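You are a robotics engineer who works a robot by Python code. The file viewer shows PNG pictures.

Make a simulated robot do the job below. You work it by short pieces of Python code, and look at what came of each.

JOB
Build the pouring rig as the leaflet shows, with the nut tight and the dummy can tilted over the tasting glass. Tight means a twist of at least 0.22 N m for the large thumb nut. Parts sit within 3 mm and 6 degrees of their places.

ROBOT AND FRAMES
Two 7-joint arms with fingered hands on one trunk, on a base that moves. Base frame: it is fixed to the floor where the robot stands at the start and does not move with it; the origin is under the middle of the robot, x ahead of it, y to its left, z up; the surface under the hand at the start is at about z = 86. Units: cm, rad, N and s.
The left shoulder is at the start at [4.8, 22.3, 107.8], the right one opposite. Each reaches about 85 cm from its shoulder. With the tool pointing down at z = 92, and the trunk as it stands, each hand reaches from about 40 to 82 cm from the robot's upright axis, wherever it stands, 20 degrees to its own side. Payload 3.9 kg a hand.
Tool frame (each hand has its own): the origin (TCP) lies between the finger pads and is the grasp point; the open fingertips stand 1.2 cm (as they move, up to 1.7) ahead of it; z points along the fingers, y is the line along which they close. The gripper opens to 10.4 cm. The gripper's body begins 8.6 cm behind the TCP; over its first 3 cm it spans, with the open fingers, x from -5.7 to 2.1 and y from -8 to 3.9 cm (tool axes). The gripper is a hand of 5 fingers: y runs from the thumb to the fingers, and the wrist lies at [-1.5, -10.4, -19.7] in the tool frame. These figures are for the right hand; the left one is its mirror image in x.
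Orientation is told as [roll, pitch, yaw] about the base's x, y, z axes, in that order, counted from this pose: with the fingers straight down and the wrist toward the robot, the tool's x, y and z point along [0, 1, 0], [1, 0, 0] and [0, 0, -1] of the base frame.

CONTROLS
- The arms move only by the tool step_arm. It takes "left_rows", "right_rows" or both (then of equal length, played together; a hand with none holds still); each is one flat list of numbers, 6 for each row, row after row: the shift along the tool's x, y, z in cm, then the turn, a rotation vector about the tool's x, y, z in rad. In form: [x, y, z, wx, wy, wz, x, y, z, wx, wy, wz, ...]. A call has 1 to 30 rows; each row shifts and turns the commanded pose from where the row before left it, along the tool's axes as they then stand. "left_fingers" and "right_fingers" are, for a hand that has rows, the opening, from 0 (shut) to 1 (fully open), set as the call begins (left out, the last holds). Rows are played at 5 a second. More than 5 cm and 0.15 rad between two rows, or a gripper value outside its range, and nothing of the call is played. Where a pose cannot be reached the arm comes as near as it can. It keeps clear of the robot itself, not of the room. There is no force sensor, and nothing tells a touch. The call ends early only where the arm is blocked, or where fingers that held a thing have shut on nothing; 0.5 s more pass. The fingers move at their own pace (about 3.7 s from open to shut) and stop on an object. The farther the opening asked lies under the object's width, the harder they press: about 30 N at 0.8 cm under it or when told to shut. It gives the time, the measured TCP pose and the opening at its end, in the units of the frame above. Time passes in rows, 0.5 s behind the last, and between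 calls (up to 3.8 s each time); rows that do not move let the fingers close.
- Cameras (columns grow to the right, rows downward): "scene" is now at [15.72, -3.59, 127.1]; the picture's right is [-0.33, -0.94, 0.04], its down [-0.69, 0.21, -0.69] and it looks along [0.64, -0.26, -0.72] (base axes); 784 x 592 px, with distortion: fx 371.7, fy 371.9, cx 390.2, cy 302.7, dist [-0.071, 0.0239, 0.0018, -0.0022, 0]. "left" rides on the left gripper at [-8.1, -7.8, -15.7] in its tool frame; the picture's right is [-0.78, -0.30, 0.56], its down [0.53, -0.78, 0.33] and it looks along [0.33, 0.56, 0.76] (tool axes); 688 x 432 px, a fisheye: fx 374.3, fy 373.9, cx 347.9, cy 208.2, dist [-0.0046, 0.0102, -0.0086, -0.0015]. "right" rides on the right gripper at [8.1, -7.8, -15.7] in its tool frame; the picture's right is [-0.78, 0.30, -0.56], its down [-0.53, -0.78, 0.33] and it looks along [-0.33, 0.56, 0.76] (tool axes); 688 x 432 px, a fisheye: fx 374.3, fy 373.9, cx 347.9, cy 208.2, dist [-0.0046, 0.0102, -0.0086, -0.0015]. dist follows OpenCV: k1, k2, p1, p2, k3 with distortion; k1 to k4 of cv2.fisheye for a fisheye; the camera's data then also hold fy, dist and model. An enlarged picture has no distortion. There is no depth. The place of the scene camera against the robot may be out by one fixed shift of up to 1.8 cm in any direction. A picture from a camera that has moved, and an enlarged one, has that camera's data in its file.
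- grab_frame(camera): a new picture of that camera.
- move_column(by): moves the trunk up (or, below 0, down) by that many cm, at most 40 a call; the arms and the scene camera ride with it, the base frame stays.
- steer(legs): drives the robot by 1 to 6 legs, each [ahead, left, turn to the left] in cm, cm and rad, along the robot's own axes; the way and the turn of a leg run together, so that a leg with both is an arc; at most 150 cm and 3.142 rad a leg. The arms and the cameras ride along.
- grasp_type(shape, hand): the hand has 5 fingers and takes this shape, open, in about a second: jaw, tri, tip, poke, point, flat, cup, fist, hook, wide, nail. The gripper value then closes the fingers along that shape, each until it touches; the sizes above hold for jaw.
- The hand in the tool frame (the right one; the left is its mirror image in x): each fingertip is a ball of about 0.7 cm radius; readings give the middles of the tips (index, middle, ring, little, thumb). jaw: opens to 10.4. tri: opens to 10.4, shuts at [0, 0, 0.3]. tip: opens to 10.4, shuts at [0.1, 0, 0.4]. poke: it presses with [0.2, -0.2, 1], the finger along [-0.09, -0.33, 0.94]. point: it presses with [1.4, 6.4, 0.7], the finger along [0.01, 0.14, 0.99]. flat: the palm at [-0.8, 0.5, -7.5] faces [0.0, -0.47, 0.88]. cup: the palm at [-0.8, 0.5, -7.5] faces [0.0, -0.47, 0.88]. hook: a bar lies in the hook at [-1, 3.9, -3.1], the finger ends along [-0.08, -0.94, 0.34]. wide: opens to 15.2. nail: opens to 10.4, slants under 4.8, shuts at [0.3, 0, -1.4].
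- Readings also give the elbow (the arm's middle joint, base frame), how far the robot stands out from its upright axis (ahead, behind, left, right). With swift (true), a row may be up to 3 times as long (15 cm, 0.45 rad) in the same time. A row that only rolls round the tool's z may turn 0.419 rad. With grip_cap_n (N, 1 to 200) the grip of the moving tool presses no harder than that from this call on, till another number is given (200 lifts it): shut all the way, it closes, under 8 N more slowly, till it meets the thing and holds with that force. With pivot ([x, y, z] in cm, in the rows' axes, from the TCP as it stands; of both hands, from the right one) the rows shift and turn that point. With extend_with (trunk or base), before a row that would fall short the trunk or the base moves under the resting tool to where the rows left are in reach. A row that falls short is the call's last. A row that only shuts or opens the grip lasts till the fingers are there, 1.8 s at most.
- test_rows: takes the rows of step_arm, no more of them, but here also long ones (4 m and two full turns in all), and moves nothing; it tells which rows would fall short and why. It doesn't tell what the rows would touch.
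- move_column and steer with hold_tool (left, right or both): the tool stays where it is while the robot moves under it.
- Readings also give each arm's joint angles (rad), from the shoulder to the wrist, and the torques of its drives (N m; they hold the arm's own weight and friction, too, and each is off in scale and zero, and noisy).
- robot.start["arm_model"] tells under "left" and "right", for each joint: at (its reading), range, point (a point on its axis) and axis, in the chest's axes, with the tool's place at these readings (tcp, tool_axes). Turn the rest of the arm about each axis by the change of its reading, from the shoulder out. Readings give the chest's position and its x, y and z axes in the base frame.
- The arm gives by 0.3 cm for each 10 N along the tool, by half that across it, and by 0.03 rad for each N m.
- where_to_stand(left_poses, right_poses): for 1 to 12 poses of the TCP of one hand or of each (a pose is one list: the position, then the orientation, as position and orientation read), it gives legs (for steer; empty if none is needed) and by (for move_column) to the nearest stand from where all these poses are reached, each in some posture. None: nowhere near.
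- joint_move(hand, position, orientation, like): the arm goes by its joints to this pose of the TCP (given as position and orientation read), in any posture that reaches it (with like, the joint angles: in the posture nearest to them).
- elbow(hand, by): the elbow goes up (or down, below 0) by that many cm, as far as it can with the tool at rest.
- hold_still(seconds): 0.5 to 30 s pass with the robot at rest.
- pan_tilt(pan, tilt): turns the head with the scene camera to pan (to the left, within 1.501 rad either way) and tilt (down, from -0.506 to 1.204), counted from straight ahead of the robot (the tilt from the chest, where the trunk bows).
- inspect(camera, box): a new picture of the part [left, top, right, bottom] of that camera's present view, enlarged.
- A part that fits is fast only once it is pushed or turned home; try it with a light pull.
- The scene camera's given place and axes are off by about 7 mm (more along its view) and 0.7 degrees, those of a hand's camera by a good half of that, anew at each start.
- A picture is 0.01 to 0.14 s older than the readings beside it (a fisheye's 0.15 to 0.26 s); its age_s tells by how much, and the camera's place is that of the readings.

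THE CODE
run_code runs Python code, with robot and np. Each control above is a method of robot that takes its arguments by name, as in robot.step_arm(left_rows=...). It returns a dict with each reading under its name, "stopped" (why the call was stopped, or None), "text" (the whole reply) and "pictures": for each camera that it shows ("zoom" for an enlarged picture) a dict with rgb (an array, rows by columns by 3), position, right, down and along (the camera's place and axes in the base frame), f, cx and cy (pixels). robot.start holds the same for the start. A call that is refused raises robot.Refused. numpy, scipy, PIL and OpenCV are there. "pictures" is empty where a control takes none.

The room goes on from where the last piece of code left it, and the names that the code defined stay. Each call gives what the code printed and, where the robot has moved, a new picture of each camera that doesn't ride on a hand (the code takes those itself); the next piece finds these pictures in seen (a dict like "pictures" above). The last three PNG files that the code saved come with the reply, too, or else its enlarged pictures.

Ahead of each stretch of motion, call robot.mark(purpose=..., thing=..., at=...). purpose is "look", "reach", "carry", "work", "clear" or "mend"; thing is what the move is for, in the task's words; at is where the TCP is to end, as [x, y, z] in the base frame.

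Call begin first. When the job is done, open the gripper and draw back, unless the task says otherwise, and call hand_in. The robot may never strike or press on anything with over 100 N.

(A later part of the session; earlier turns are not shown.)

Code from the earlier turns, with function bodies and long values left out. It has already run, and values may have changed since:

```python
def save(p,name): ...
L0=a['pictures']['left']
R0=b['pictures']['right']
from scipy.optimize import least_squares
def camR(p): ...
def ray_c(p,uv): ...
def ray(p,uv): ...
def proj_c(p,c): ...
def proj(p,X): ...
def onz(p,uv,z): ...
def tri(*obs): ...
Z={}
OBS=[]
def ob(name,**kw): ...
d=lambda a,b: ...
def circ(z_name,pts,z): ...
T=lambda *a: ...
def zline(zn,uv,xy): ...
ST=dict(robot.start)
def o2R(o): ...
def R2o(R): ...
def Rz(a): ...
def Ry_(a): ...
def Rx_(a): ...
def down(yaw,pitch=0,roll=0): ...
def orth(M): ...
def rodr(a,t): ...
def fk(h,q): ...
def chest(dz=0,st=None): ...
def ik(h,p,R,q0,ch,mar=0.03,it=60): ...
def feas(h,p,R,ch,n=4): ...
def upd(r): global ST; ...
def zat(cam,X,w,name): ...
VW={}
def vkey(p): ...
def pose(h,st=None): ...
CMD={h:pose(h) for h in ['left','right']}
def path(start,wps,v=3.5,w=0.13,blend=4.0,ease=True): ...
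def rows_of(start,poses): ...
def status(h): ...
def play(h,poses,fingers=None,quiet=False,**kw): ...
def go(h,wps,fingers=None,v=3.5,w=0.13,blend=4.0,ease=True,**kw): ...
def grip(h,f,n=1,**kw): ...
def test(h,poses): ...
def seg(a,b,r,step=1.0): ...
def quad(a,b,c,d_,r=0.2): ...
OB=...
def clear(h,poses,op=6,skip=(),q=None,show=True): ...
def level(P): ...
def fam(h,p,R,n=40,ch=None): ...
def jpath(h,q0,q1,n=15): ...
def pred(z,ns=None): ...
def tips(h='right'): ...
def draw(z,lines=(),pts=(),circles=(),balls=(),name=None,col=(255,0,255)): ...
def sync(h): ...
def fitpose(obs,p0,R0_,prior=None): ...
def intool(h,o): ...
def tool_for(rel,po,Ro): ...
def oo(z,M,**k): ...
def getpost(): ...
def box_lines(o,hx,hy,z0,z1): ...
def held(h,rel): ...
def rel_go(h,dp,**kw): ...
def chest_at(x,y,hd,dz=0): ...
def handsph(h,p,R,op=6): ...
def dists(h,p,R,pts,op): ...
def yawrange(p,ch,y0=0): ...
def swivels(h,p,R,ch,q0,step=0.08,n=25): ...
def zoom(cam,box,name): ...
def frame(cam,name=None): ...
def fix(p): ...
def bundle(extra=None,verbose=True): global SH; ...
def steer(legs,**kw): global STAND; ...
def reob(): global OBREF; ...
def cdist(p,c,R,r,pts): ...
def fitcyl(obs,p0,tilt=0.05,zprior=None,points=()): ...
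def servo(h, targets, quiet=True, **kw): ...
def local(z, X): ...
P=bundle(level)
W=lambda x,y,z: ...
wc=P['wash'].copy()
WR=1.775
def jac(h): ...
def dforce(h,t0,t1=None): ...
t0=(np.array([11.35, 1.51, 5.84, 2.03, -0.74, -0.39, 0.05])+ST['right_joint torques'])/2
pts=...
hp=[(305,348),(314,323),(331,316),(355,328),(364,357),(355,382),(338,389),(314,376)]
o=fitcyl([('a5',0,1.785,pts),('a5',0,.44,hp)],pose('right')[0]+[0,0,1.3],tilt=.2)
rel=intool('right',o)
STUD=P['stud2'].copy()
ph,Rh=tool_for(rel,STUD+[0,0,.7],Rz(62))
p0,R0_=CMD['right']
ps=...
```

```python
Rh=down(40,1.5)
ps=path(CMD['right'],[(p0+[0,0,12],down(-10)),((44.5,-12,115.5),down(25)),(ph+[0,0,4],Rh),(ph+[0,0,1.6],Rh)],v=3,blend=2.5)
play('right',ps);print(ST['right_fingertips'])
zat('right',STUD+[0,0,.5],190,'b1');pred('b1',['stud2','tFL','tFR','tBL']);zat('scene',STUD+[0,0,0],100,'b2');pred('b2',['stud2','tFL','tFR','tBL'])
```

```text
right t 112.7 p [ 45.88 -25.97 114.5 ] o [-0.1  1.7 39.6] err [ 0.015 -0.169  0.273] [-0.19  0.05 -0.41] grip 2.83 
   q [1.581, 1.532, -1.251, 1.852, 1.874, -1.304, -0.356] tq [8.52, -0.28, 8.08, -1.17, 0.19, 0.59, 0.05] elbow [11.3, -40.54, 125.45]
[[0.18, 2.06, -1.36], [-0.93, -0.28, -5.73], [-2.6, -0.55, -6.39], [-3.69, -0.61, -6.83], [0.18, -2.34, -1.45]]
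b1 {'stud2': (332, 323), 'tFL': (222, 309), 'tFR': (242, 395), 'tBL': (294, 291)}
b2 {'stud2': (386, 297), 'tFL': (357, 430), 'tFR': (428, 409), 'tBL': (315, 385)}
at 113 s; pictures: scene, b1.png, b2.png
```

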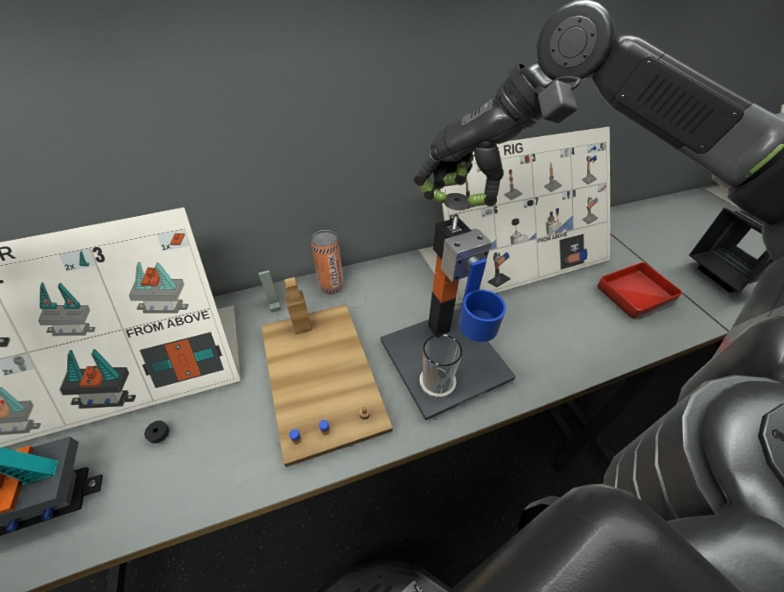

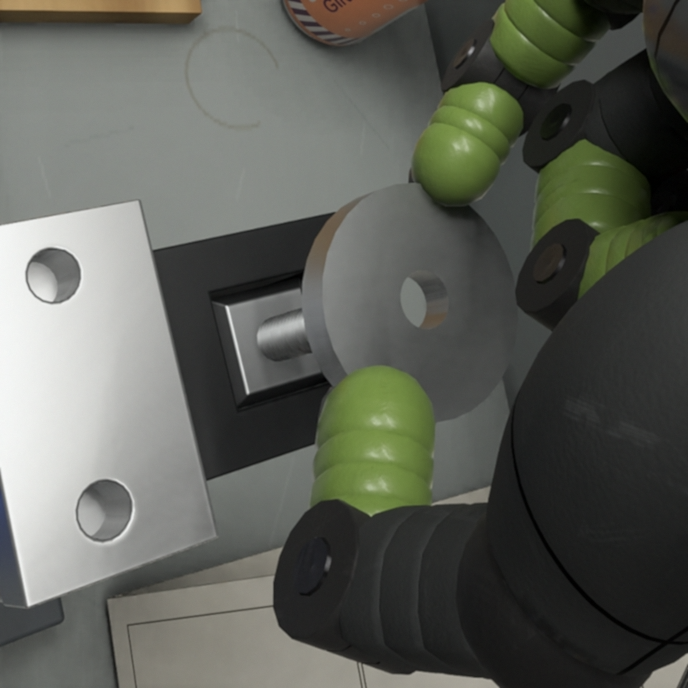

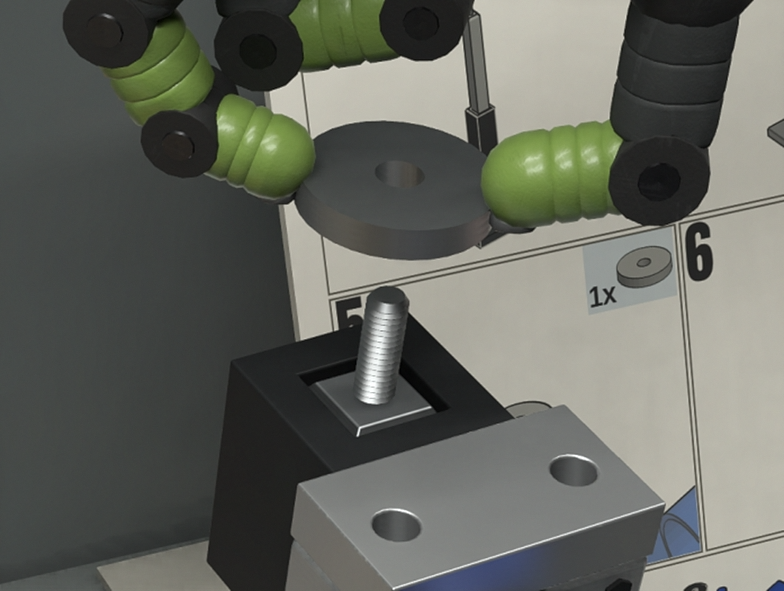

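```python
ob('a3',mhL=(353,330),mhR=(515,280),mBL=(265,292),mBR=(506,220),mFR=(598,313),mFL=(351,388),stud2=(346,120),tFL=(321,241),tFR=(385,222),mkBL=(203,181))
ob('b1',mhL=(53.5,275),mhR=(105,511),mBL=(139,200),mBR=(216,536),mFR=(27,606),tFL=(227,308),tFR=(247,395))
ob('b2',mhL=(396,525),mhR=(573,470),mBL=(299,484),mBR=(564,405),mFR=(665,505),stud2=(387,295),tFL=(359,429),tFR=(430,408),mkBL=(231,362))
P=bundle(level);post=getpost();STUD=P['stud2'].copy();print({n:P[n] for n in P if n[0]=='m'})
print(T('b1',(424.5,300),'b2',(399.5,173.5)))
o=fitcyl([('b1',0,1.785,[(323,290),(330,245),(357,205),(400,184),(478,213),(505,255),(517,320),(503,380),(470,410),(343,370)]),('b2',0,1.785,[(325,133),(390,121),(450,133),(480,150),(320,203),(400,229),(460,226)])],STUD+[0,0,2.7],tilt=.1,points=[('b1',0,(424.5,300)),('b2',0,(399.5,173.5))]*2)
print(o[0]-STUD);rel=intool('right',o);print(rel[0])
for z in['b1','b2']: draw(z,circles=[(o[0],1.785,o[1][:,2]),(o[0]-.6*o[1][:,2],1.785,o[1][:,2]),(o[0],.44,o[1][:,2]),(np.r_[STUD[:2],post[2]],.38,(0,0,1)),(STUD,.27,(0,0,1))])
```

```text
right [-0.068 -0.223 -0.358] [-0.122 -0.112  0.324] SO {0: array([ 0.083,  0.142, -0.   ]), 1: array([-0.066, -0.148, -0.001]), 2: array([0., 0., 0.])} max view [0.07  0.083 0.212 0.002 0.001 0.001]
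rms 0.031 worst [('r1', 'wBR', 0.16), ('h2', 'bBR', 0.14), ('r3', 'wFR', 0.13), ('t3', 'aL', 0.12), ('r3', 'pFR', 0.11)]
post [ 45.818 -26.056 110.761] [ 45.823 -26.036 112.978]
{'mBL': array([ 44.281, -22.786, 111.086]), 'mBR': array([ 43.215, -28.412, 111.097]), 'mFR': array([ 40.078, -27.834, 110.985]), 'mhL': array([ 42.38 , -23.407, 111.076]), 'mhR': array([ 41.701, -27.157, 111.063]), 'mkBL': array([ 48.752, -25.107, 110.23 ])}
(array([ 45.998, -26.091, 115.358]), [0.045, 0.045])
cyl [ 45.961 -26.083 115.376] tilt [ 0.71 -1.78] rms px 1.7
[ 0.138 -0.047  2.398]
[-0.14  -0.035 -0.875]
at 113 s; pictures: b1.png, b2.png
```

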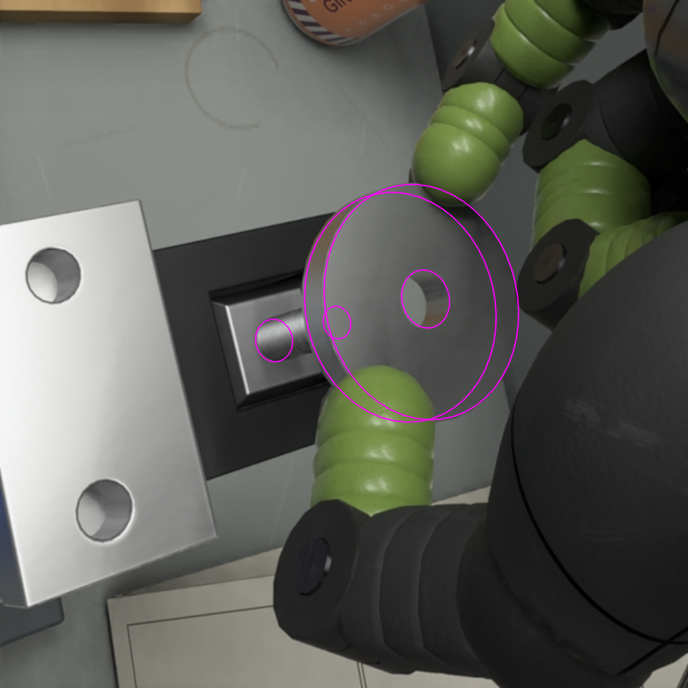

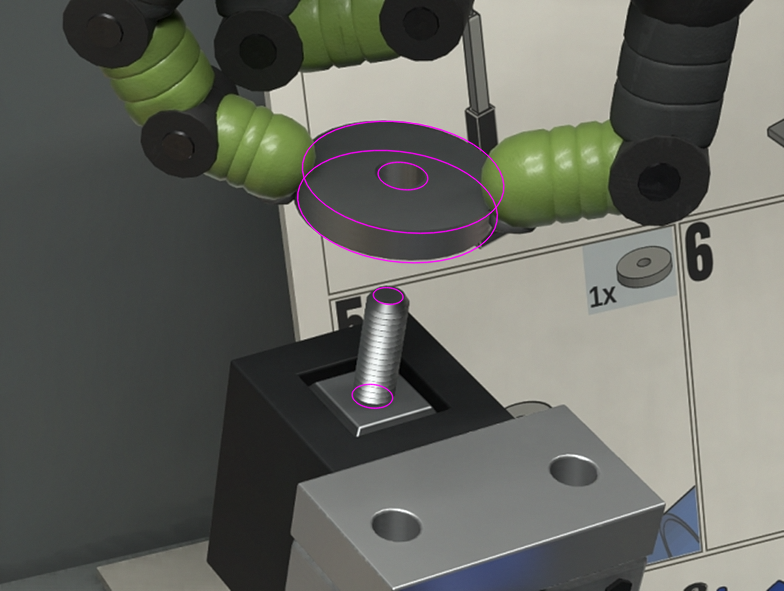

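```python
OBS[:]=[x for x in OBS if x[1]!='mkBL']
p0,R0_=pose('right');dx=np.array([-.16,.06,0])
servo('right',[(p0+dx-[0,0,1.5],R0_)],v=1)
zat('right',STUD+[-1,0,-.5],170,'b3');pred('b3',['mhL','mhR','mBL','mBR','tFL']);zat('scene',STUD+[0,0,-1],90,'b4');pred('b4',['mhL','mhR','mBL','mBR','tFL'])
```

```text
[ 45.53 -25.75 112.89] err [-0.19  0.16 -0.11] [-0.04 -0.04  0.  ] tq [7.47, 0.07, 7.72, -1.5, 0.3, 0.71, -0.03]
b3 {'mhL': (81, 226), 'mhR': (146, 509), 'mBL': (179, 139), 'mBR': (276, 541), 'tFL': (283, 269)}
b4 {'mhL': (404, 502), 'mhR': (600, 441), 'mBL': (297, 456), 'mBR': (589, 369), 'tFL': (364, 395)}
at 114 s; pictures: scene, b3.png, b4.png
```

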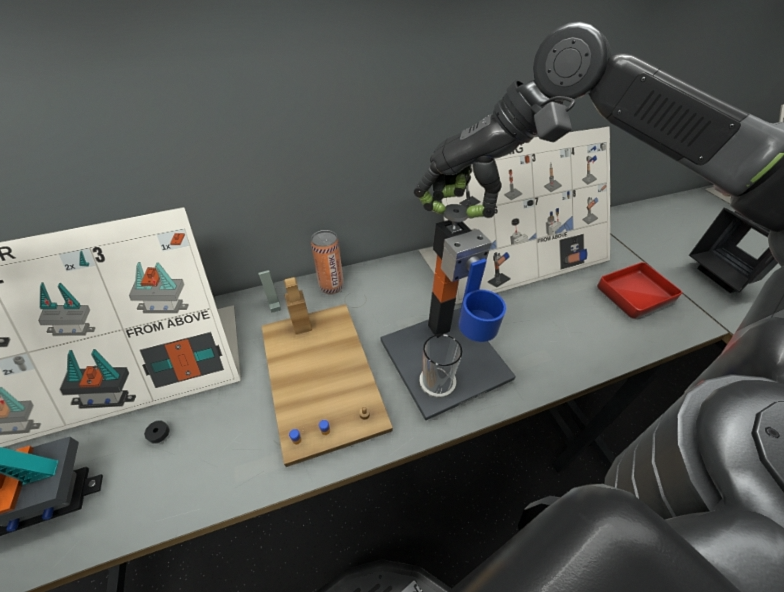

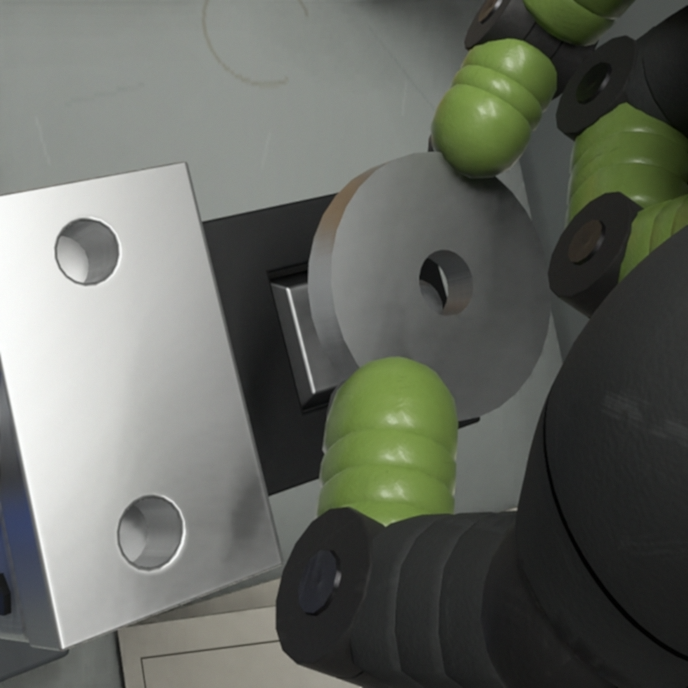

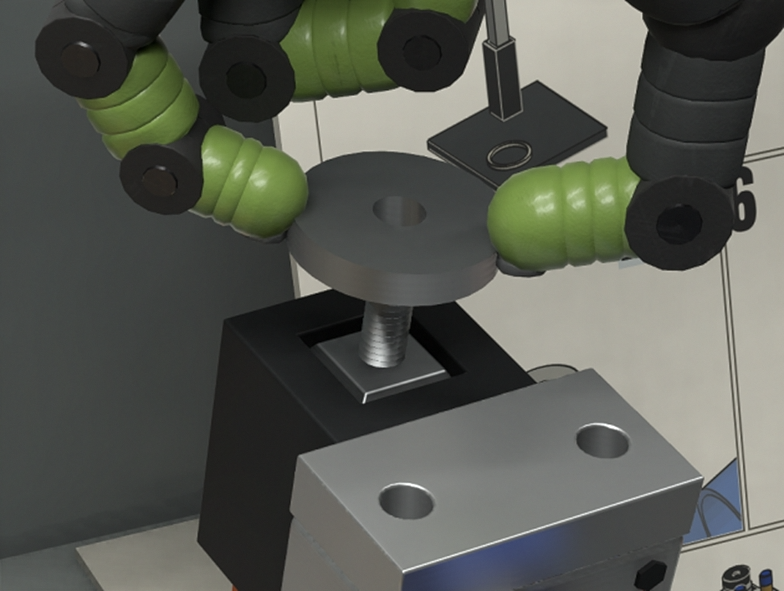

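```python
def locate(z,**pts):
    k=vkey(Z[z]);hand=Z[z]['cam']!='scene'
    sd=np.array([.15]*3+[.003]*3) if hand else np.array([.06]*3+[.0015]*3)
    def res(x):
        VW[k]=x;p=fix(Z[z])
        return np.r_[np.concatenate([proj(p,P[n])[0]-uv for n,uv in pts.items()])/1.2,x/sd]
    s=least_squares(res,np.zeros(6),x_scale=sd);VW[k]=s.x
    print(z,'view',s.x[:3],np.degrees(s.x[3:]).round(2),'rms',(1.2*np.sqrt((s.fun[:-6]**2).mean())).round(2))
locate('b3',mhL=(87.5,251),mhR=(151,533),mBL=(186,162),mBR=(281,566),mFR=(62,649),tFL=(286,288),tFR=(312,394))
locate('b4',mhL=(406,501),mhR=(602,441),mBL=(299,456),mBR=(592,368),mFR=(703,479),tFL=(365,395),tFR=(444,372))
X,e=T('b3',(446,283),'b4',(399.5,210));print(X,e,X-STUD)
```

```text
b3 view [-0.073 -0.305 -0.101] [ 0.1   0.05 -0.03] rms 1.39
b4 view [-0.01   0.008  0.002] [ 0.   -0.02  0.03] rms 0.46
[ 45.662 -25.771 113.892] [0.005, 0.005] [-0.162  0.265  0.914]
at 114 s; pictures: none, as the robot has not moved
```

```python
print(VW[vkey(Z['b1'])],Z['b1']['position'],Z['b3']['position'],Z['b3']['right'],Z['b3']['down'])
zat('right',STUD+[-1,0,-.5],170,'b5');pred('b5',['mhL','mhR','mBL','mBR','tFL']);print(Z['b5']['position'],Z['b5']['age_s'])
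print(held('right',rel)[0],proj(fix(Z['b4']),held('right',rel)[0]),proj(fix(Z['b4']),STUD+[0,0,.9]))
cp,cR=chest();x,R,pts,_=fk('right',np.array(ST['right_joint angles']));print(cR@x+cp,ST['right_joint angles'],ST['chest position'])
x,R,pts,_=fk('right',np.array([1.581, 1.532, -1.251, 1.852, 1.874, -1.304, -0.356]));print(cR@x+cp)
```

```text
[-0.046  0.019 -0.003 -0.    -0.    -0.   ] [ 35.02 -24.25 130.49] [ 34.83 -24.26 128.64] [ 0.734 -0.401  0.548] [-0.268 -0.913 -0.308]
b5 {'mhL': (84, 225), 'mhR': (149, 506), 'mBL': (181, 138), 'mBR': (277, 536), 'tFL': (284, 266)}
[ 34.83 -24.26 128.64] 0.218
[ 45.611 -25.862 113.766] [[404.5   216.049]] [[404.428 200.772]]
[ 45.562 -25.688 112.874] [1.548, 1.553, -1.272, 1.876, 1.868, -1.251, -0.368] [4.61, 14.37, 124.44]
[ 45.749 -25.776 114.555]
at 114 s; pictures: b5.png
```

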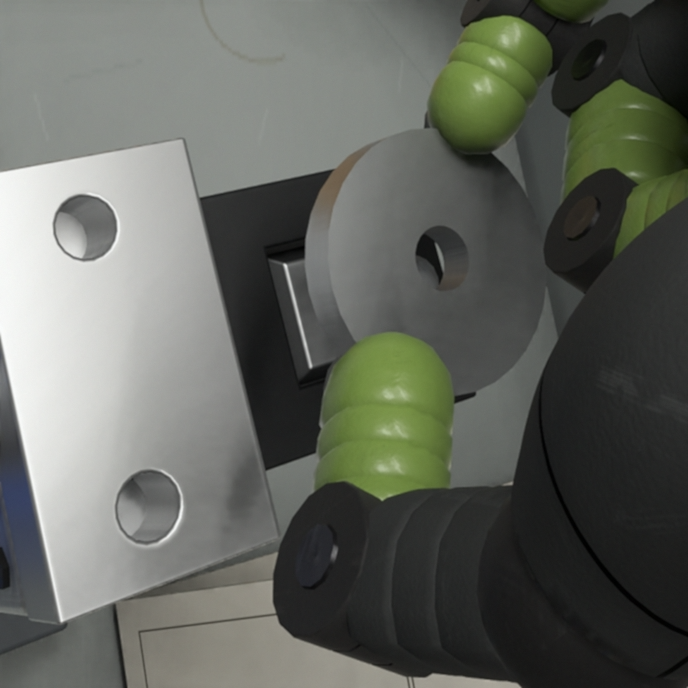

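```python
rel_go('right',[.15,-.24,-.08])
def look2(a,b,X=None,w=170,ws=90,ns=['mhL','mhR','mBL','mBR','mFR','tFL','tFR']):
    X=STUD if X is None else X
    zat('right',X+[-1,0,-.5],w,a);pred(a,ns);zat('scene',X+[0,0,-1],ws,b);pred(b,ns)
look2('b6','b7')
```

```text
right t 114.5 p [ 45.79 -25.95 112.71] o [-0.1  1.7 39.6] err [-0.08  0.2  -0.21] [ 0. -0.  0.] grip 2.76 
   q [1.545, 1.552, -1.274, 1.871, 1.868, -1.248, -0.374] tq [7.54, 0.03, 7.98, -1.44, 0.27, 0.67, 0.0] elbow [10.64, -40.64, 125.07]
b6 {'mhL': (84, 226), 'mhR': (148, 510), 'mBL': (183, 139), 'mBR': (279, 541), 'mFR': (55, 625), 'tFL': (287, 269), 'tFR': (312, 373)}
b7 {'mhL': (403, 502), 'mhR': (600, 441), 'mBL': (296, 456), 'mBR': (589, 369), 'mFR': (700, 480), 'tFL': (363, 395), 'tFR': (442, 372)}
at 114 s; pictures: scene, b6.png, b7.png
```

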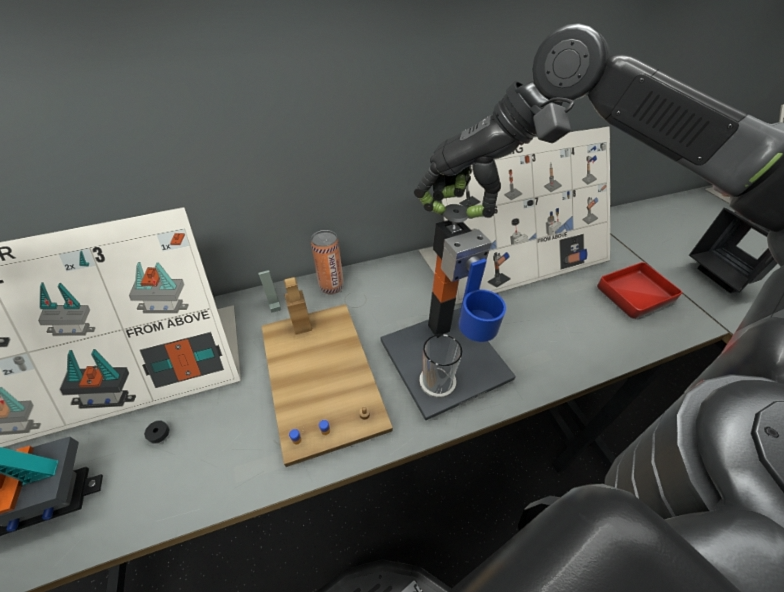

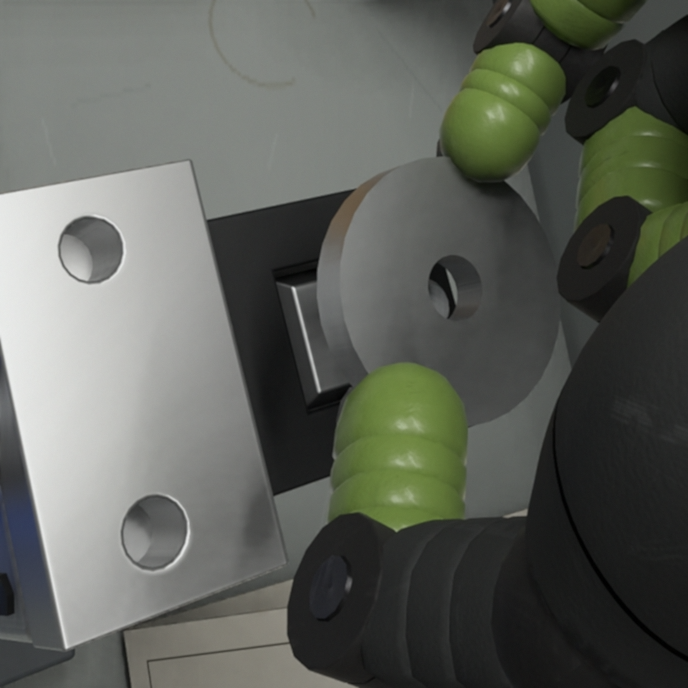

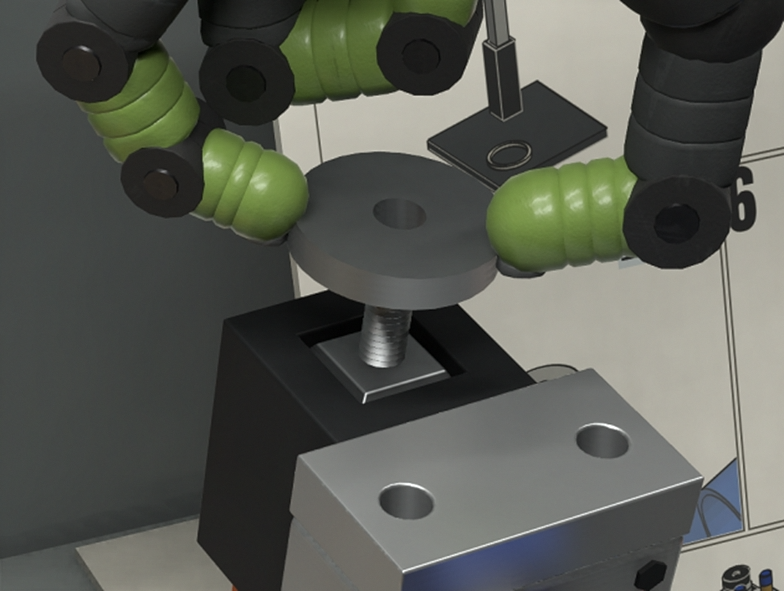

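```python
locate('b6',mhL=(91,249),mhR=(155,532),mBL=(190,159),mBR=(287,565),mFR=(65,649),tFL=(292,287),tFR=(317,393))
locate('b7',mhL=(406,501),mhR=(602,441),mBL=(299,456),mBR=(592,368),mFR=(703,479),tFL=(365,395),tFR=(444,372))
X,e=T('b6',(455.5,287.5),'b7',(399.5,213.5));print(X,e,X-STUD)
dd=STUD-X;rel_go('right',[dd[0],dd[1],0])
look2('b8','b9')
```

```text
b6 view [-0.105 -0.263 -0.012] [0.07 0.07 0.1 ] rms 1.19
b7 view [-0.012  0.009  0.002] [-0.   -0.02  0.03] rms 0.47
[ 45.777 -25.896 113.729] [0.018, 0.018] [-0.046  0.14   0.751]
right t 114.9 p [ 45.83 -26.08 112.85] o [-0.2  1.7 39.6] err [-0.086  0.21  -0.07 ] [-0.04 -0.04  0.  ] grip 2.76 
   q [1.545, 1.553, -1.274, 1.868, 1.869, -1.25, -0.379] tq [7.88, 0.95, 8.04, -1.42, 0.33, 0.59, -0.01] elbow [10.64, -40.64, 125.07]
b8 {'mhL': (81, 228), 'mhR': (146, 512), 'mBL': (181, 142), 'mBR': (277, 545), 'mFR': (52, 628), 'tFL': (286, 273), 'tFR': (311, 377)}
b9 {'mhL': (405, 501), 'mhR': (602, 440), 'mBL': (298, 455), 'mBR': (591, 368), 'mFR': (702, 479), 'tFL': (365, 394), 'tFR': (443, 371)}
at 115 s; pictures: scene, b8.png, b9.png
```

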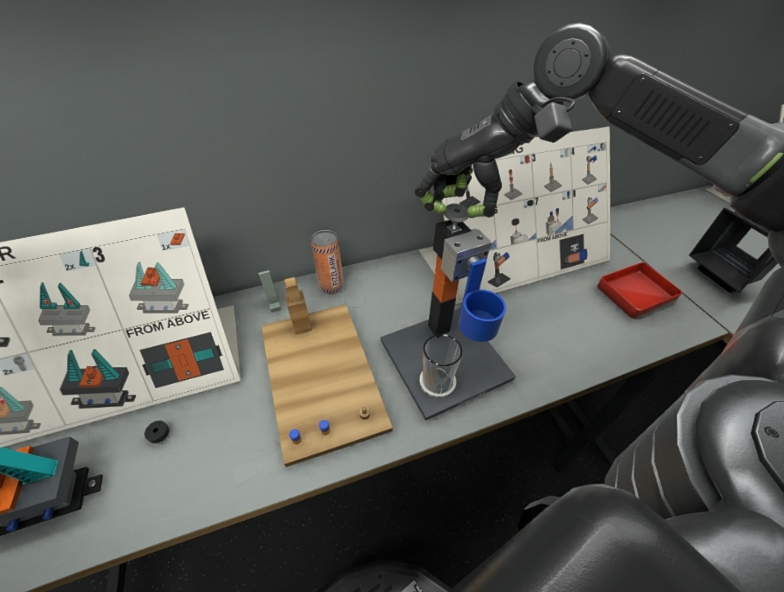

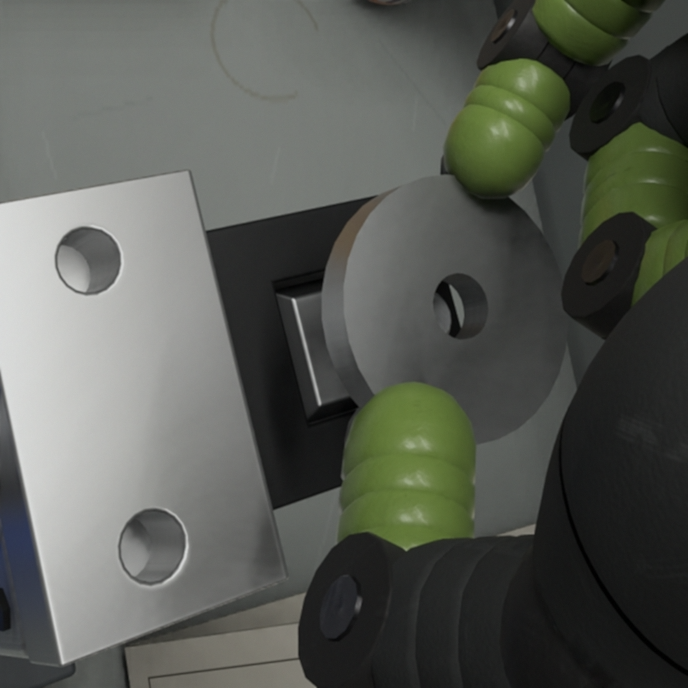

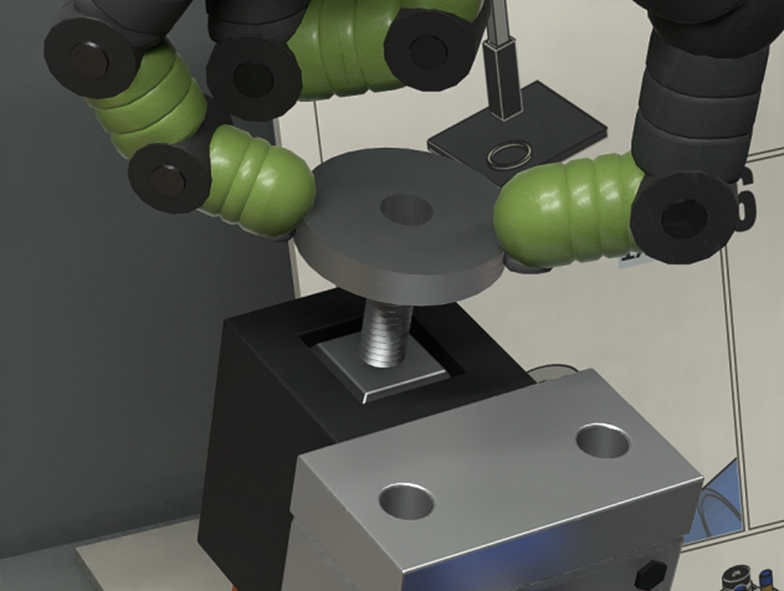

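```python
locate('b8',mhL=(88,260),mhR=(153,546),mBL=(189,170),mBR=(287,578),mFR=(62,665),tFL=(292,299),tFR=(318,406))
locate('b9',mhL=(406,501),mhR=(602,441),mBL=(299,456),mBR=(592,368),mFR=(703,479),tFL=(365,395),tFR=(444,372))
X,e=T('b8',(460,306),'b9',(406.5,209.5));print(X,e,X-STUD)
o=fitcyl([('b8',0,1.785,[(343,300),(352,245),(385,197),(430,176),(520,204),(550,250),(568,330),(553,390),(515,430),(365,385)]),('b9',0,1.785,[(325,163),(390,148),(460,160),(495,181),(320,247),(400,273),(470,268)])],X,tilt=.1,points=[('b8',0,(460,306)),('b9',0,(406.5,209.5))]*2)
print(o[0]-.6*o[1][:,2]-STUD)
```

```text
b8 view [-0.12  -0.352  0.101] [0.09 0.06 0.18] rms 1.0
b9 view [-0.013  0.009  0.002] [-0.   -0.03  0.03] rms 0.47
[ 45.727 -25.993 113.795] [0.018, 0.018] [-0.096  0.043  0.817]
cyl [ 45.759 -25.998 113.768] tilt [-0.39 -2.21] rms px 1.43
[-0.041  0.034  0.19 ]
at 115 s; pictures: none, as the robot has not moved
```

```python
t0=np.array(ST['right_joint torques'])
p0,R0_=CMD['right']
play('right',[(p0+[.03,.03,-z],R0_) for z in[.2,.45,.7,.95]]);print(dforce('right',t0))
look2('b8','b9')
```

```text
right t 115.9 p [ 45.76 -26.02 111.84] o [-0.1  1.7 39.6] err [-0.186  0.24  -0.13 ] [0. 0. 0.] grip 2.76 
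   q [1.525, 1.56, -1.286, 1.874, 1.866, -1.222, -0.389] tq [7.31, 1.57, 7.85, -1.52, -0.17, 0.67, -0.08] elbow [10.48, -40.46, 124.94]
[-1.239  1.446  1.322]
b8 {'mhL': (66, 224), 'mhR': (135, 522), 'mBL': (169, 134), 'mBR': (272, 556), 'mFR': (39, 644), 'tFL': (278, 271), 'tFR': (305, 379)}
b9 {'mhL': (405, 502), 'mhR': (602, 441), 'mBL': (298, 456), 'mBR': (591, 369), 'mFR': (702, 480), 'tFL': (365, 394), 'tFR': (444, 372)}
at 116 s; pictures: scene, b8.png, b9.png
```

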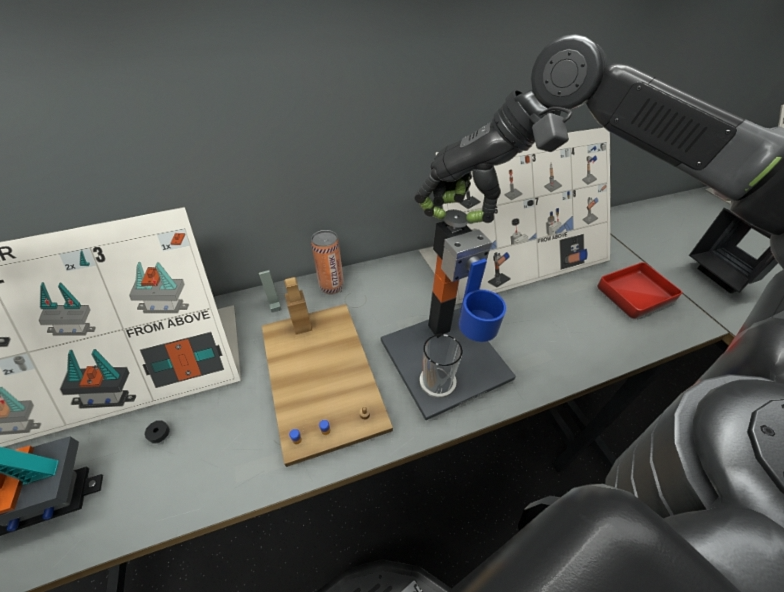

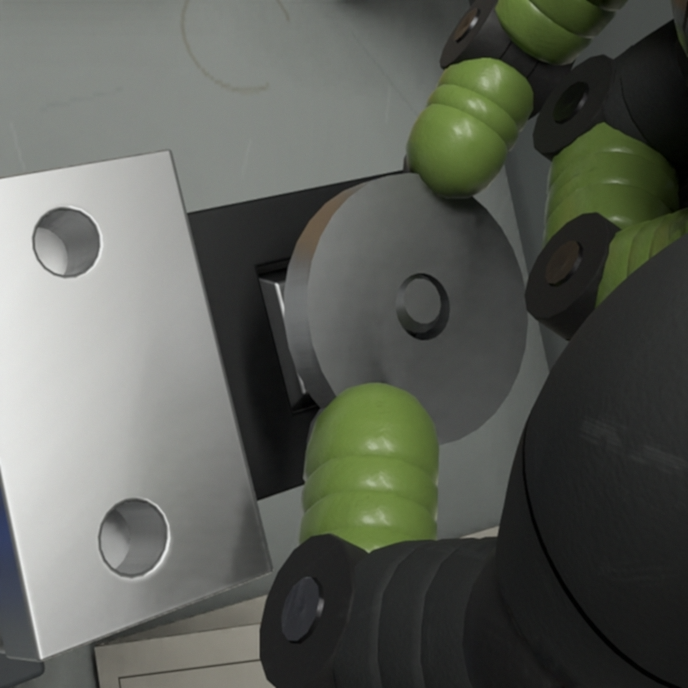

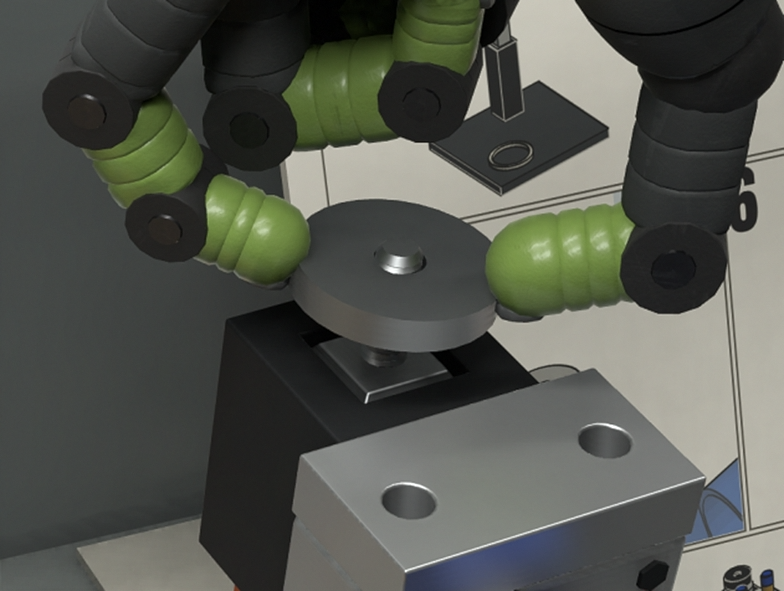

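```python
p0,R0_=CMD['right']
play('right',[(p0+[0,0,-z],R0_) for z in[.35,.7,.95,1.05]]);print(dforce('right',t0))
robot.mark(purpose='clear',thing='washer',at=[45.8,-26,116])
grip('right',4.4/10.4,1)
zat('scene',STUD+[0,0,-1],90,'b9')
N=P['nut'].copy();print(N)
q=np.array([onz(fix(Z['s10']),uv,N[2]) for uv in [(220,322),(235,275),(286,227),(355,193),(424,180),(478,190),(499,222),(489,267),(441,316),(371,353),(299,368),(244,357)]])
print(np.linalg.norm(q[:,:2]-q[:,:2].mean(0),axis=1).mean(),np.degrees(np.arctan2(*(q-q.mean(0))[:,1::-1].T)),zline('s10',(347,413),q[10,:2]))
Rn=down(30);pn=np.r_[N[:2],86.95+.38]
p0,R0_=CMD['right']
ps=path(CMD['right'],[(p0+[0,0,6],R0_),((47,-8,113),Rn),(pn+[-2,-3,12],Rn),(pn+[0,0,4.5],Rn)],blend=2.5,v=4)
clear('right',ps+[(pn,Rn)],op=5);test('right',ps+[(pn,Rn)])
```

```text
right t 117.0 p [ 45.71 -25.96 110.77] o [-0.1  1.7 39.4] err [-0.236  0.3   -0.15 ] [ 0.01  0.08 -0.17] grip 2.72 
   q [1.506, 1.564, -1.299, 1.88, 1.859, -1.189, -0.396] tq [7.43, 1.01, 7.96, -0.88, 0.09, 0.95, 0.02] elbow [10.36, -40.8, 125.02]
[-1.972 -0.364  1.253]
right t 118.6 p [ 45.93 -26.11 110.76] o [-0.1  1.7 39.4] err [-0.016  0.15  -0.16 ] [ 0.01  0.08 -0.17] grip 4.39 
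   q [1.506, 1.562, -1.299, 1.88, 1.859, -1.189, -0.394] tq [7.75, 1.11, 7.86, -1.2, 0.26, 0.6, 0.0] elbow [10.36, -40.8, 125.02]
[55.797 23.357 87.534]
1.6849919007351895 [ 105.177   75.245   44.548   14.449  -15.271  -45.085  -74.159 -104.324 -135.245 -165.461  165.246  136.001] (np.float64(86.449), np.float64(0.013))
{('post', 'hand'): (1.6, 0), ('leaf2', 'hand'): (2.0, 19), ('head', 'hand'): (0.6, 0), ('table', 'hand'): (1.5, 19), ('head', 'arm'): (6.0, 14)} q [ 1.206  0.17  -1.639  1.466  0.677 -1.002  1.01 ] elbow [ 38.643 -11.614 112.575]
every row is in reach
right fingertips at the last pose, as now bent (base frame): [[58.1, 25.1, 88.7], [55.7, 22.6, 92.0], [56.2, 21.0, 92.9], [56.6, 20.0, 93.6], [53.0, 22.1, 88.8]]
at 119 s; pictures: scene, b9.png
```

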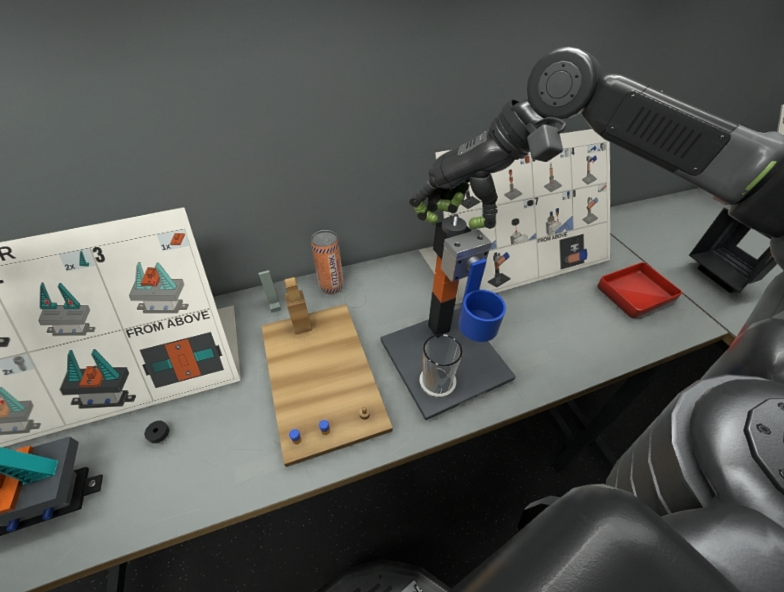

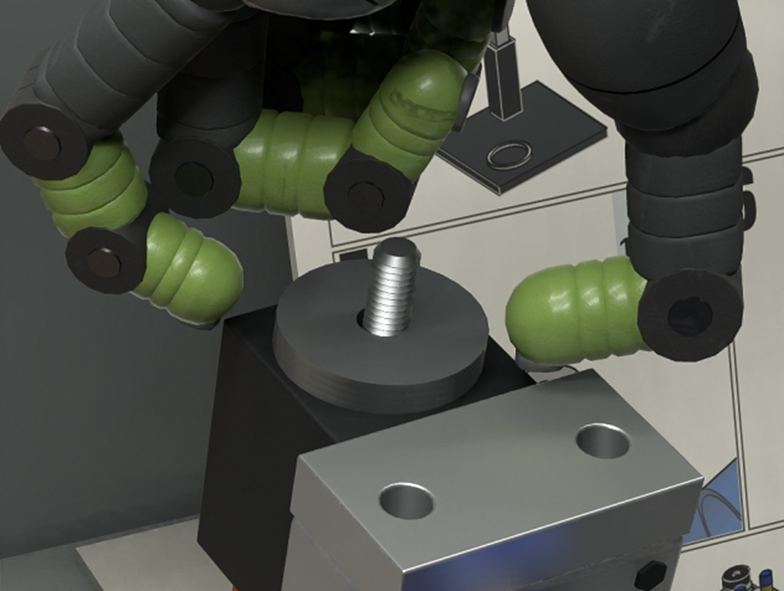

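```python
def clear(h,poses,op=6,skip=(),q=None,show=True):
    q=np.array(ST[h+'_joint angles']) if q is None else q;worst={};ch=chest()
    for i,(p,R) in enumerate(poses):
        q,ok,pts=ik(h,p,R,q,ch)
        if not ok and show: print('ik fail',i,q)
        for part,S in [('hand',handsph(h,p,R,op)),('arm',np.vstack([seg(pts[3],pts[5],4.0,2),seg(pts[1],pts[3],5.2,2)]))]:
            for n,O in OB.items():
                if n in skip: continue
                dd=(np.linalg.norm(S[:,None,:3]-O[None,:,:3],axis=2)-S[:,None,3]-O[None,:,3]).min()
                if dd<worst.get((n,part),(99,))[0]: worst[(n,part)]=(round(float(dd),1),i)
            dd=(S[:,2]-S[:,3]).min()-86
            if dd<worst.get(('table',part),(99,))[0]: worst[('table',part)]=(round(float(dd),1),i)
    if show: print({k:v for k,v in worst.items() if v[0]<7},'q',q,'elbow',pts[3])
    return q
OB['lefthand']=handsph('left',*pose('left'),10.4)
ps=path(CMD['right'],[(p0+[0,0,6],R0_),((46,-4,114),Rn),(pn+[-5,-6,18],Rn),(pn+[-1,-1,9],Rn)],blend=2.5,v=4)
clear('right',ps+[(pn,Rn)],op=5);clear('right',ps[-1:],op=10.4,q=np.array([1.2,.2,-1.6,1.5,.7,-1,1]))
robot.mark(purpose='reach',thing='large thumb nut',at=[float(x) for x in pn])
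play('right',ps)
r=upd(robot.grasp_type(shape='tri',hand='right'))
go('right',[(pn+[0,0,3.5],Rn)],fingers=0.47,v=1.5)
zat('right',N+[0,0,1],170,'n1');pred('n1',['nut']);zat('scene',N+[0,0,1],100,'n2');tp=tips();draw('n2',balls=[(t,.7) for t in tp[[0,1,4]]],pts=[N]);print(ST['right_fingertips'])
```

```text
{('post', 'hand'): (1.6, 0), ('leaf2', 'hand'): (2.0, 18), ('head', 'hand'): (0.6, 0), ('table', 'hand'): (0.1, 18), ('head', 'arm'): (5.9, 15)} q [ 1.225  0.169 -1.665  1.467  0.687 -0.99   1.029] elbow [ 38.85  -11.587 113.108]
{('leaf2', 'hand'): (5.2, 0), ('head', 'arm'): (5.6, 0)} q [ 1.334  0.234 -1.544  1.648  0.806 -1.17   0.996] elbow [ 39.662 -13.686 116.82 ]
right t 122.8 p [54.61 22.54 96.31] o [ 0.  -0.1 30.3] err [-0.187  0.183 -0.02 ] [ 0.03 -0.05  0.31] grip 4.39 
   q [1.415, 0.237, -1.639, 1.665, 0.848, -1.112, 1.065] tq [17.32, -0.11, 7.98, 0.56, -0.63, 0.38, 0.06] elbow [40.07, -13.64, 119.36]
right t 126.0 p [55.44 23.59 90.78] o [ 0.  -0.1 30.3] err [-0.357  0.233 -0.05 ] [ 0.03 -0.05  0.31] grip 4.89 
   q [1.325, 0.182, -1.693, 1.539, 0.759, -1.019, 1.07] tq [17.2, -0.62, 7.88, 0.78, -0.55, 0.42, -0.02] elbow [39.61, -12.1, 116.29]
n1 {'nut': (318, 332)}
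[[0.81, 3.17, 0.43], [-0.86, 3.13, 0.45], [-2.49, -0.73, -5.57], [-3.58, -0.88, -6.26], [-0.02, -3.19, 0.27]]
at 126 s; pictures: scene, n1.png, n2.png
```

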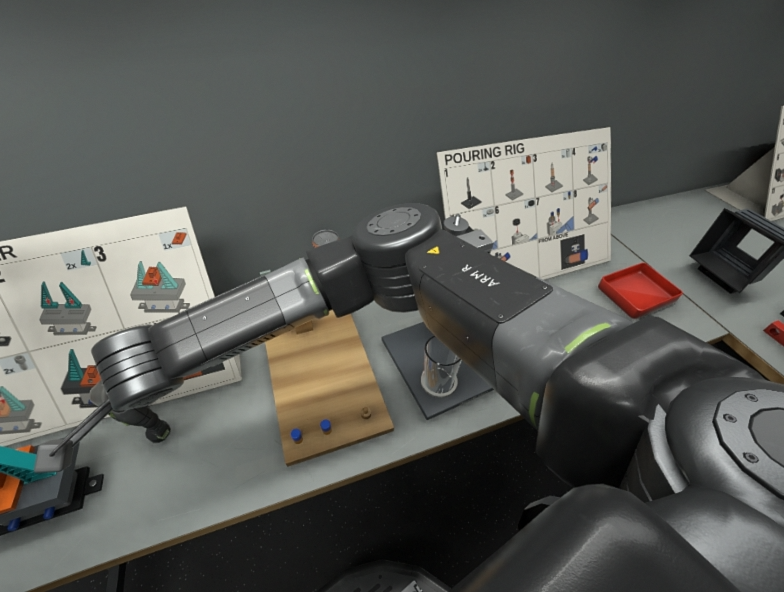

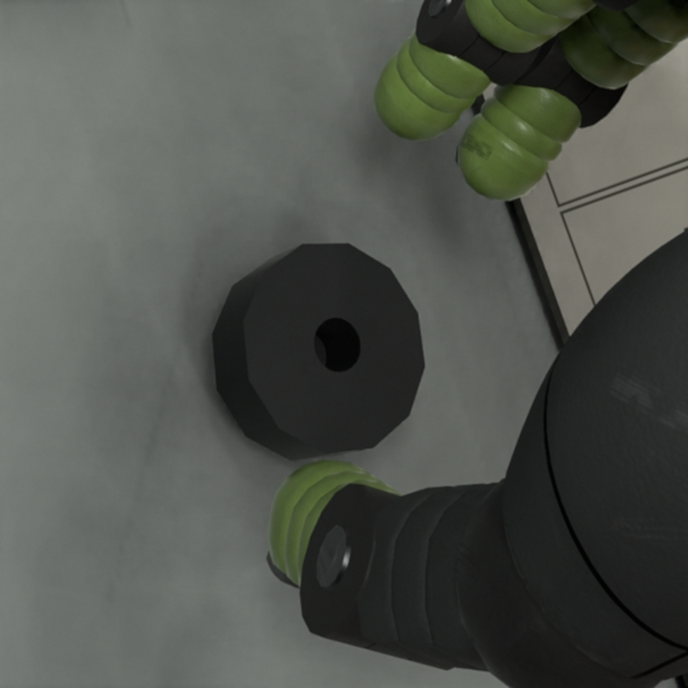

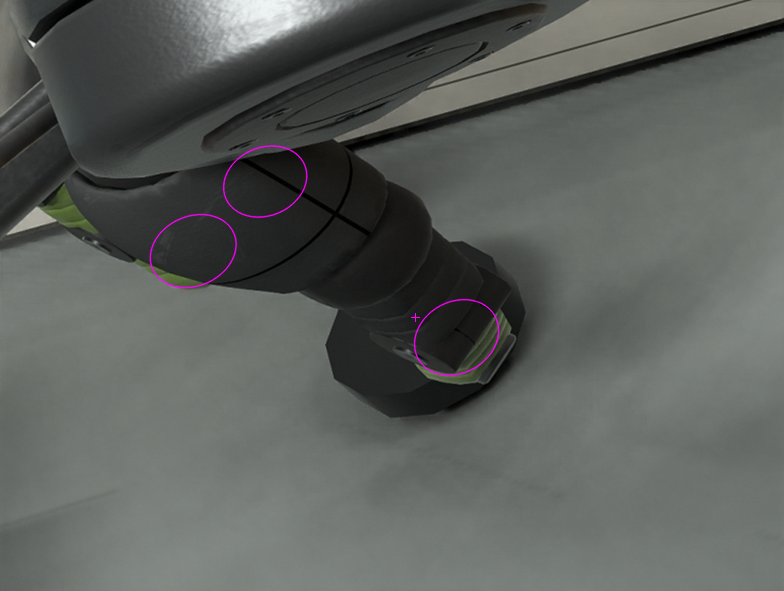

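```python
p,R=pose('right');print(R.T@(Z['n1']['position']-p),R.T@camR(Z['n1']))
p,R=pose('right',robot.start);TP0=R.T@(R0['position']-p);TR0=R.T@camR(R0);print(TP0,TR0)
p,R=pose('left',robot.start);print(R.T@(L0['position']-p),R.T@camR(L0))
p,R=pose('right');TR0=orth(TR0+R.T@camR(Z['n1']));TP0=np.array([8.1,-7.8,-15.7])
def onhand(z):
    # camera place from the present tool reading, so that things are measured against the tool
    p,R=pose('right');Z[z]['position']=p+R@TP0;Z[z]['right'],Z[z]['down'],Z[z]['along']=(R@TR0).T
onhand('n1');tp=tips()
NM={i:(1.685*np.cos(np.radians(15+30*i)),1.685*np.sin(np.radians(15+30*i)),0) for i in range(12)}
print({i:proj(fix(Z['n1']),N+NM[i])[0].round(0).tolist() for i in NM})
draw('n1',balls=[(t,.7) for t in tp[[0,1,4]]],pts=[N])
```

```text
[  7.937  -7.796 -15.628] [[-0.778 -0.533 -0.333]
 [ 0.295 -0.777  0.556]
 [-0.555  0.334  0.762]]
[  8.183  -7.813 -15.656] [[-0.776 -0.533 -0.336]
 [ 0.293 -0.778  0.556]
 [-0.558  0.334  0.76 ]]
[ -8.071  -7.653 -15.669] [[-0.778  0.534  0.333]
 [-0.295 -0.777  0.556]
 [ 0.555  0.334  0.761]]
{0: [376.0, 262.0], 1: [334.0, 236.0], 2: [288.0, 237.0], 3: [249.0, 265.0], 4: [228.0, 314.0], 5: [234.0, 372.0], 6: [264.0, 420.0], 7: [310.0, 445.0], 8: [358.0, 440.0], 9: [394.0, 408.0], 10: [410.0, 359.0], 11: [403.0, 306.0]}
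at 126 s; pictures: n1.png
```

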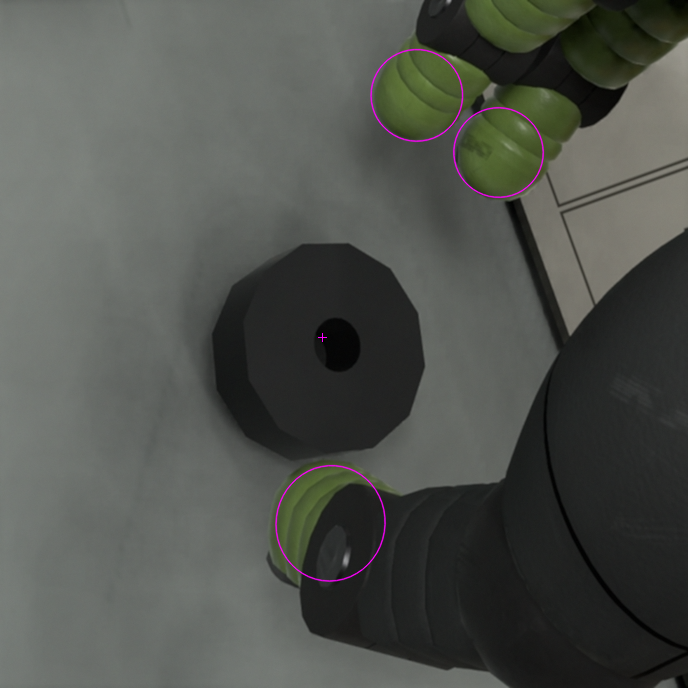

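```python
pts={0:(391,268),1:(349,242),2:(302,243),3:(264,271),4:(244,321),5:(249,380),6:(280,429),8:(373,448),9:(410,416),10:(425,366),11:(418,312)}
o=fitpose([('n1',NM[i],uv) for i,uv in pts.items()],N,np.eye(3),prior=[.001,.001,.1])
zn=(o[0][2]+N[2])/2;Nl=onz(fix(Z['n1']),(337,344.5),zn);print(Nl)
pn=Nl+[0,0,-.53+.38];t0=np.array(ST['right_joint torques'])
dp=pn-pose('right')[0];print(dp);p0=CMD['right'][0]
play('right',[(p0+dp*[a,a,b],Rn) for a,b in[(.4,.15),(.9,.45),(1,.75),(1,.93),(1,1)]]);print(dforce('right',t0))
zat('right',N,170,'n3');onhand('n3');draw('n3',pts=[pose('right')[0]+[0,0,.15]])
```

```text
fit [55.822 23.16  87.772] rpy [0.01 0.   0.  ] rms px 0.41
[55.881 23.142 87.653]
[ 0.441 -0.448 -3.277]
right t 127.5 p [56.11 22.83 87.53] o [ 0.1 -0.1 30.3] err [-0.128 -0.079 -0.023] [0.13 0.01 0.31] grip 4.89 
   q [1.265, 0.183, -1.71, 1.482, 0.712, -0.958, 1.056] tq [17.24, -1.61, 7.73, 0.62, -0.44, 0.42, -0.04] elbow [39.37, -12.41, 114.25]
[ 0.354 -0.229  0.146]
at 128 s; pictures: scene, n3.png
```

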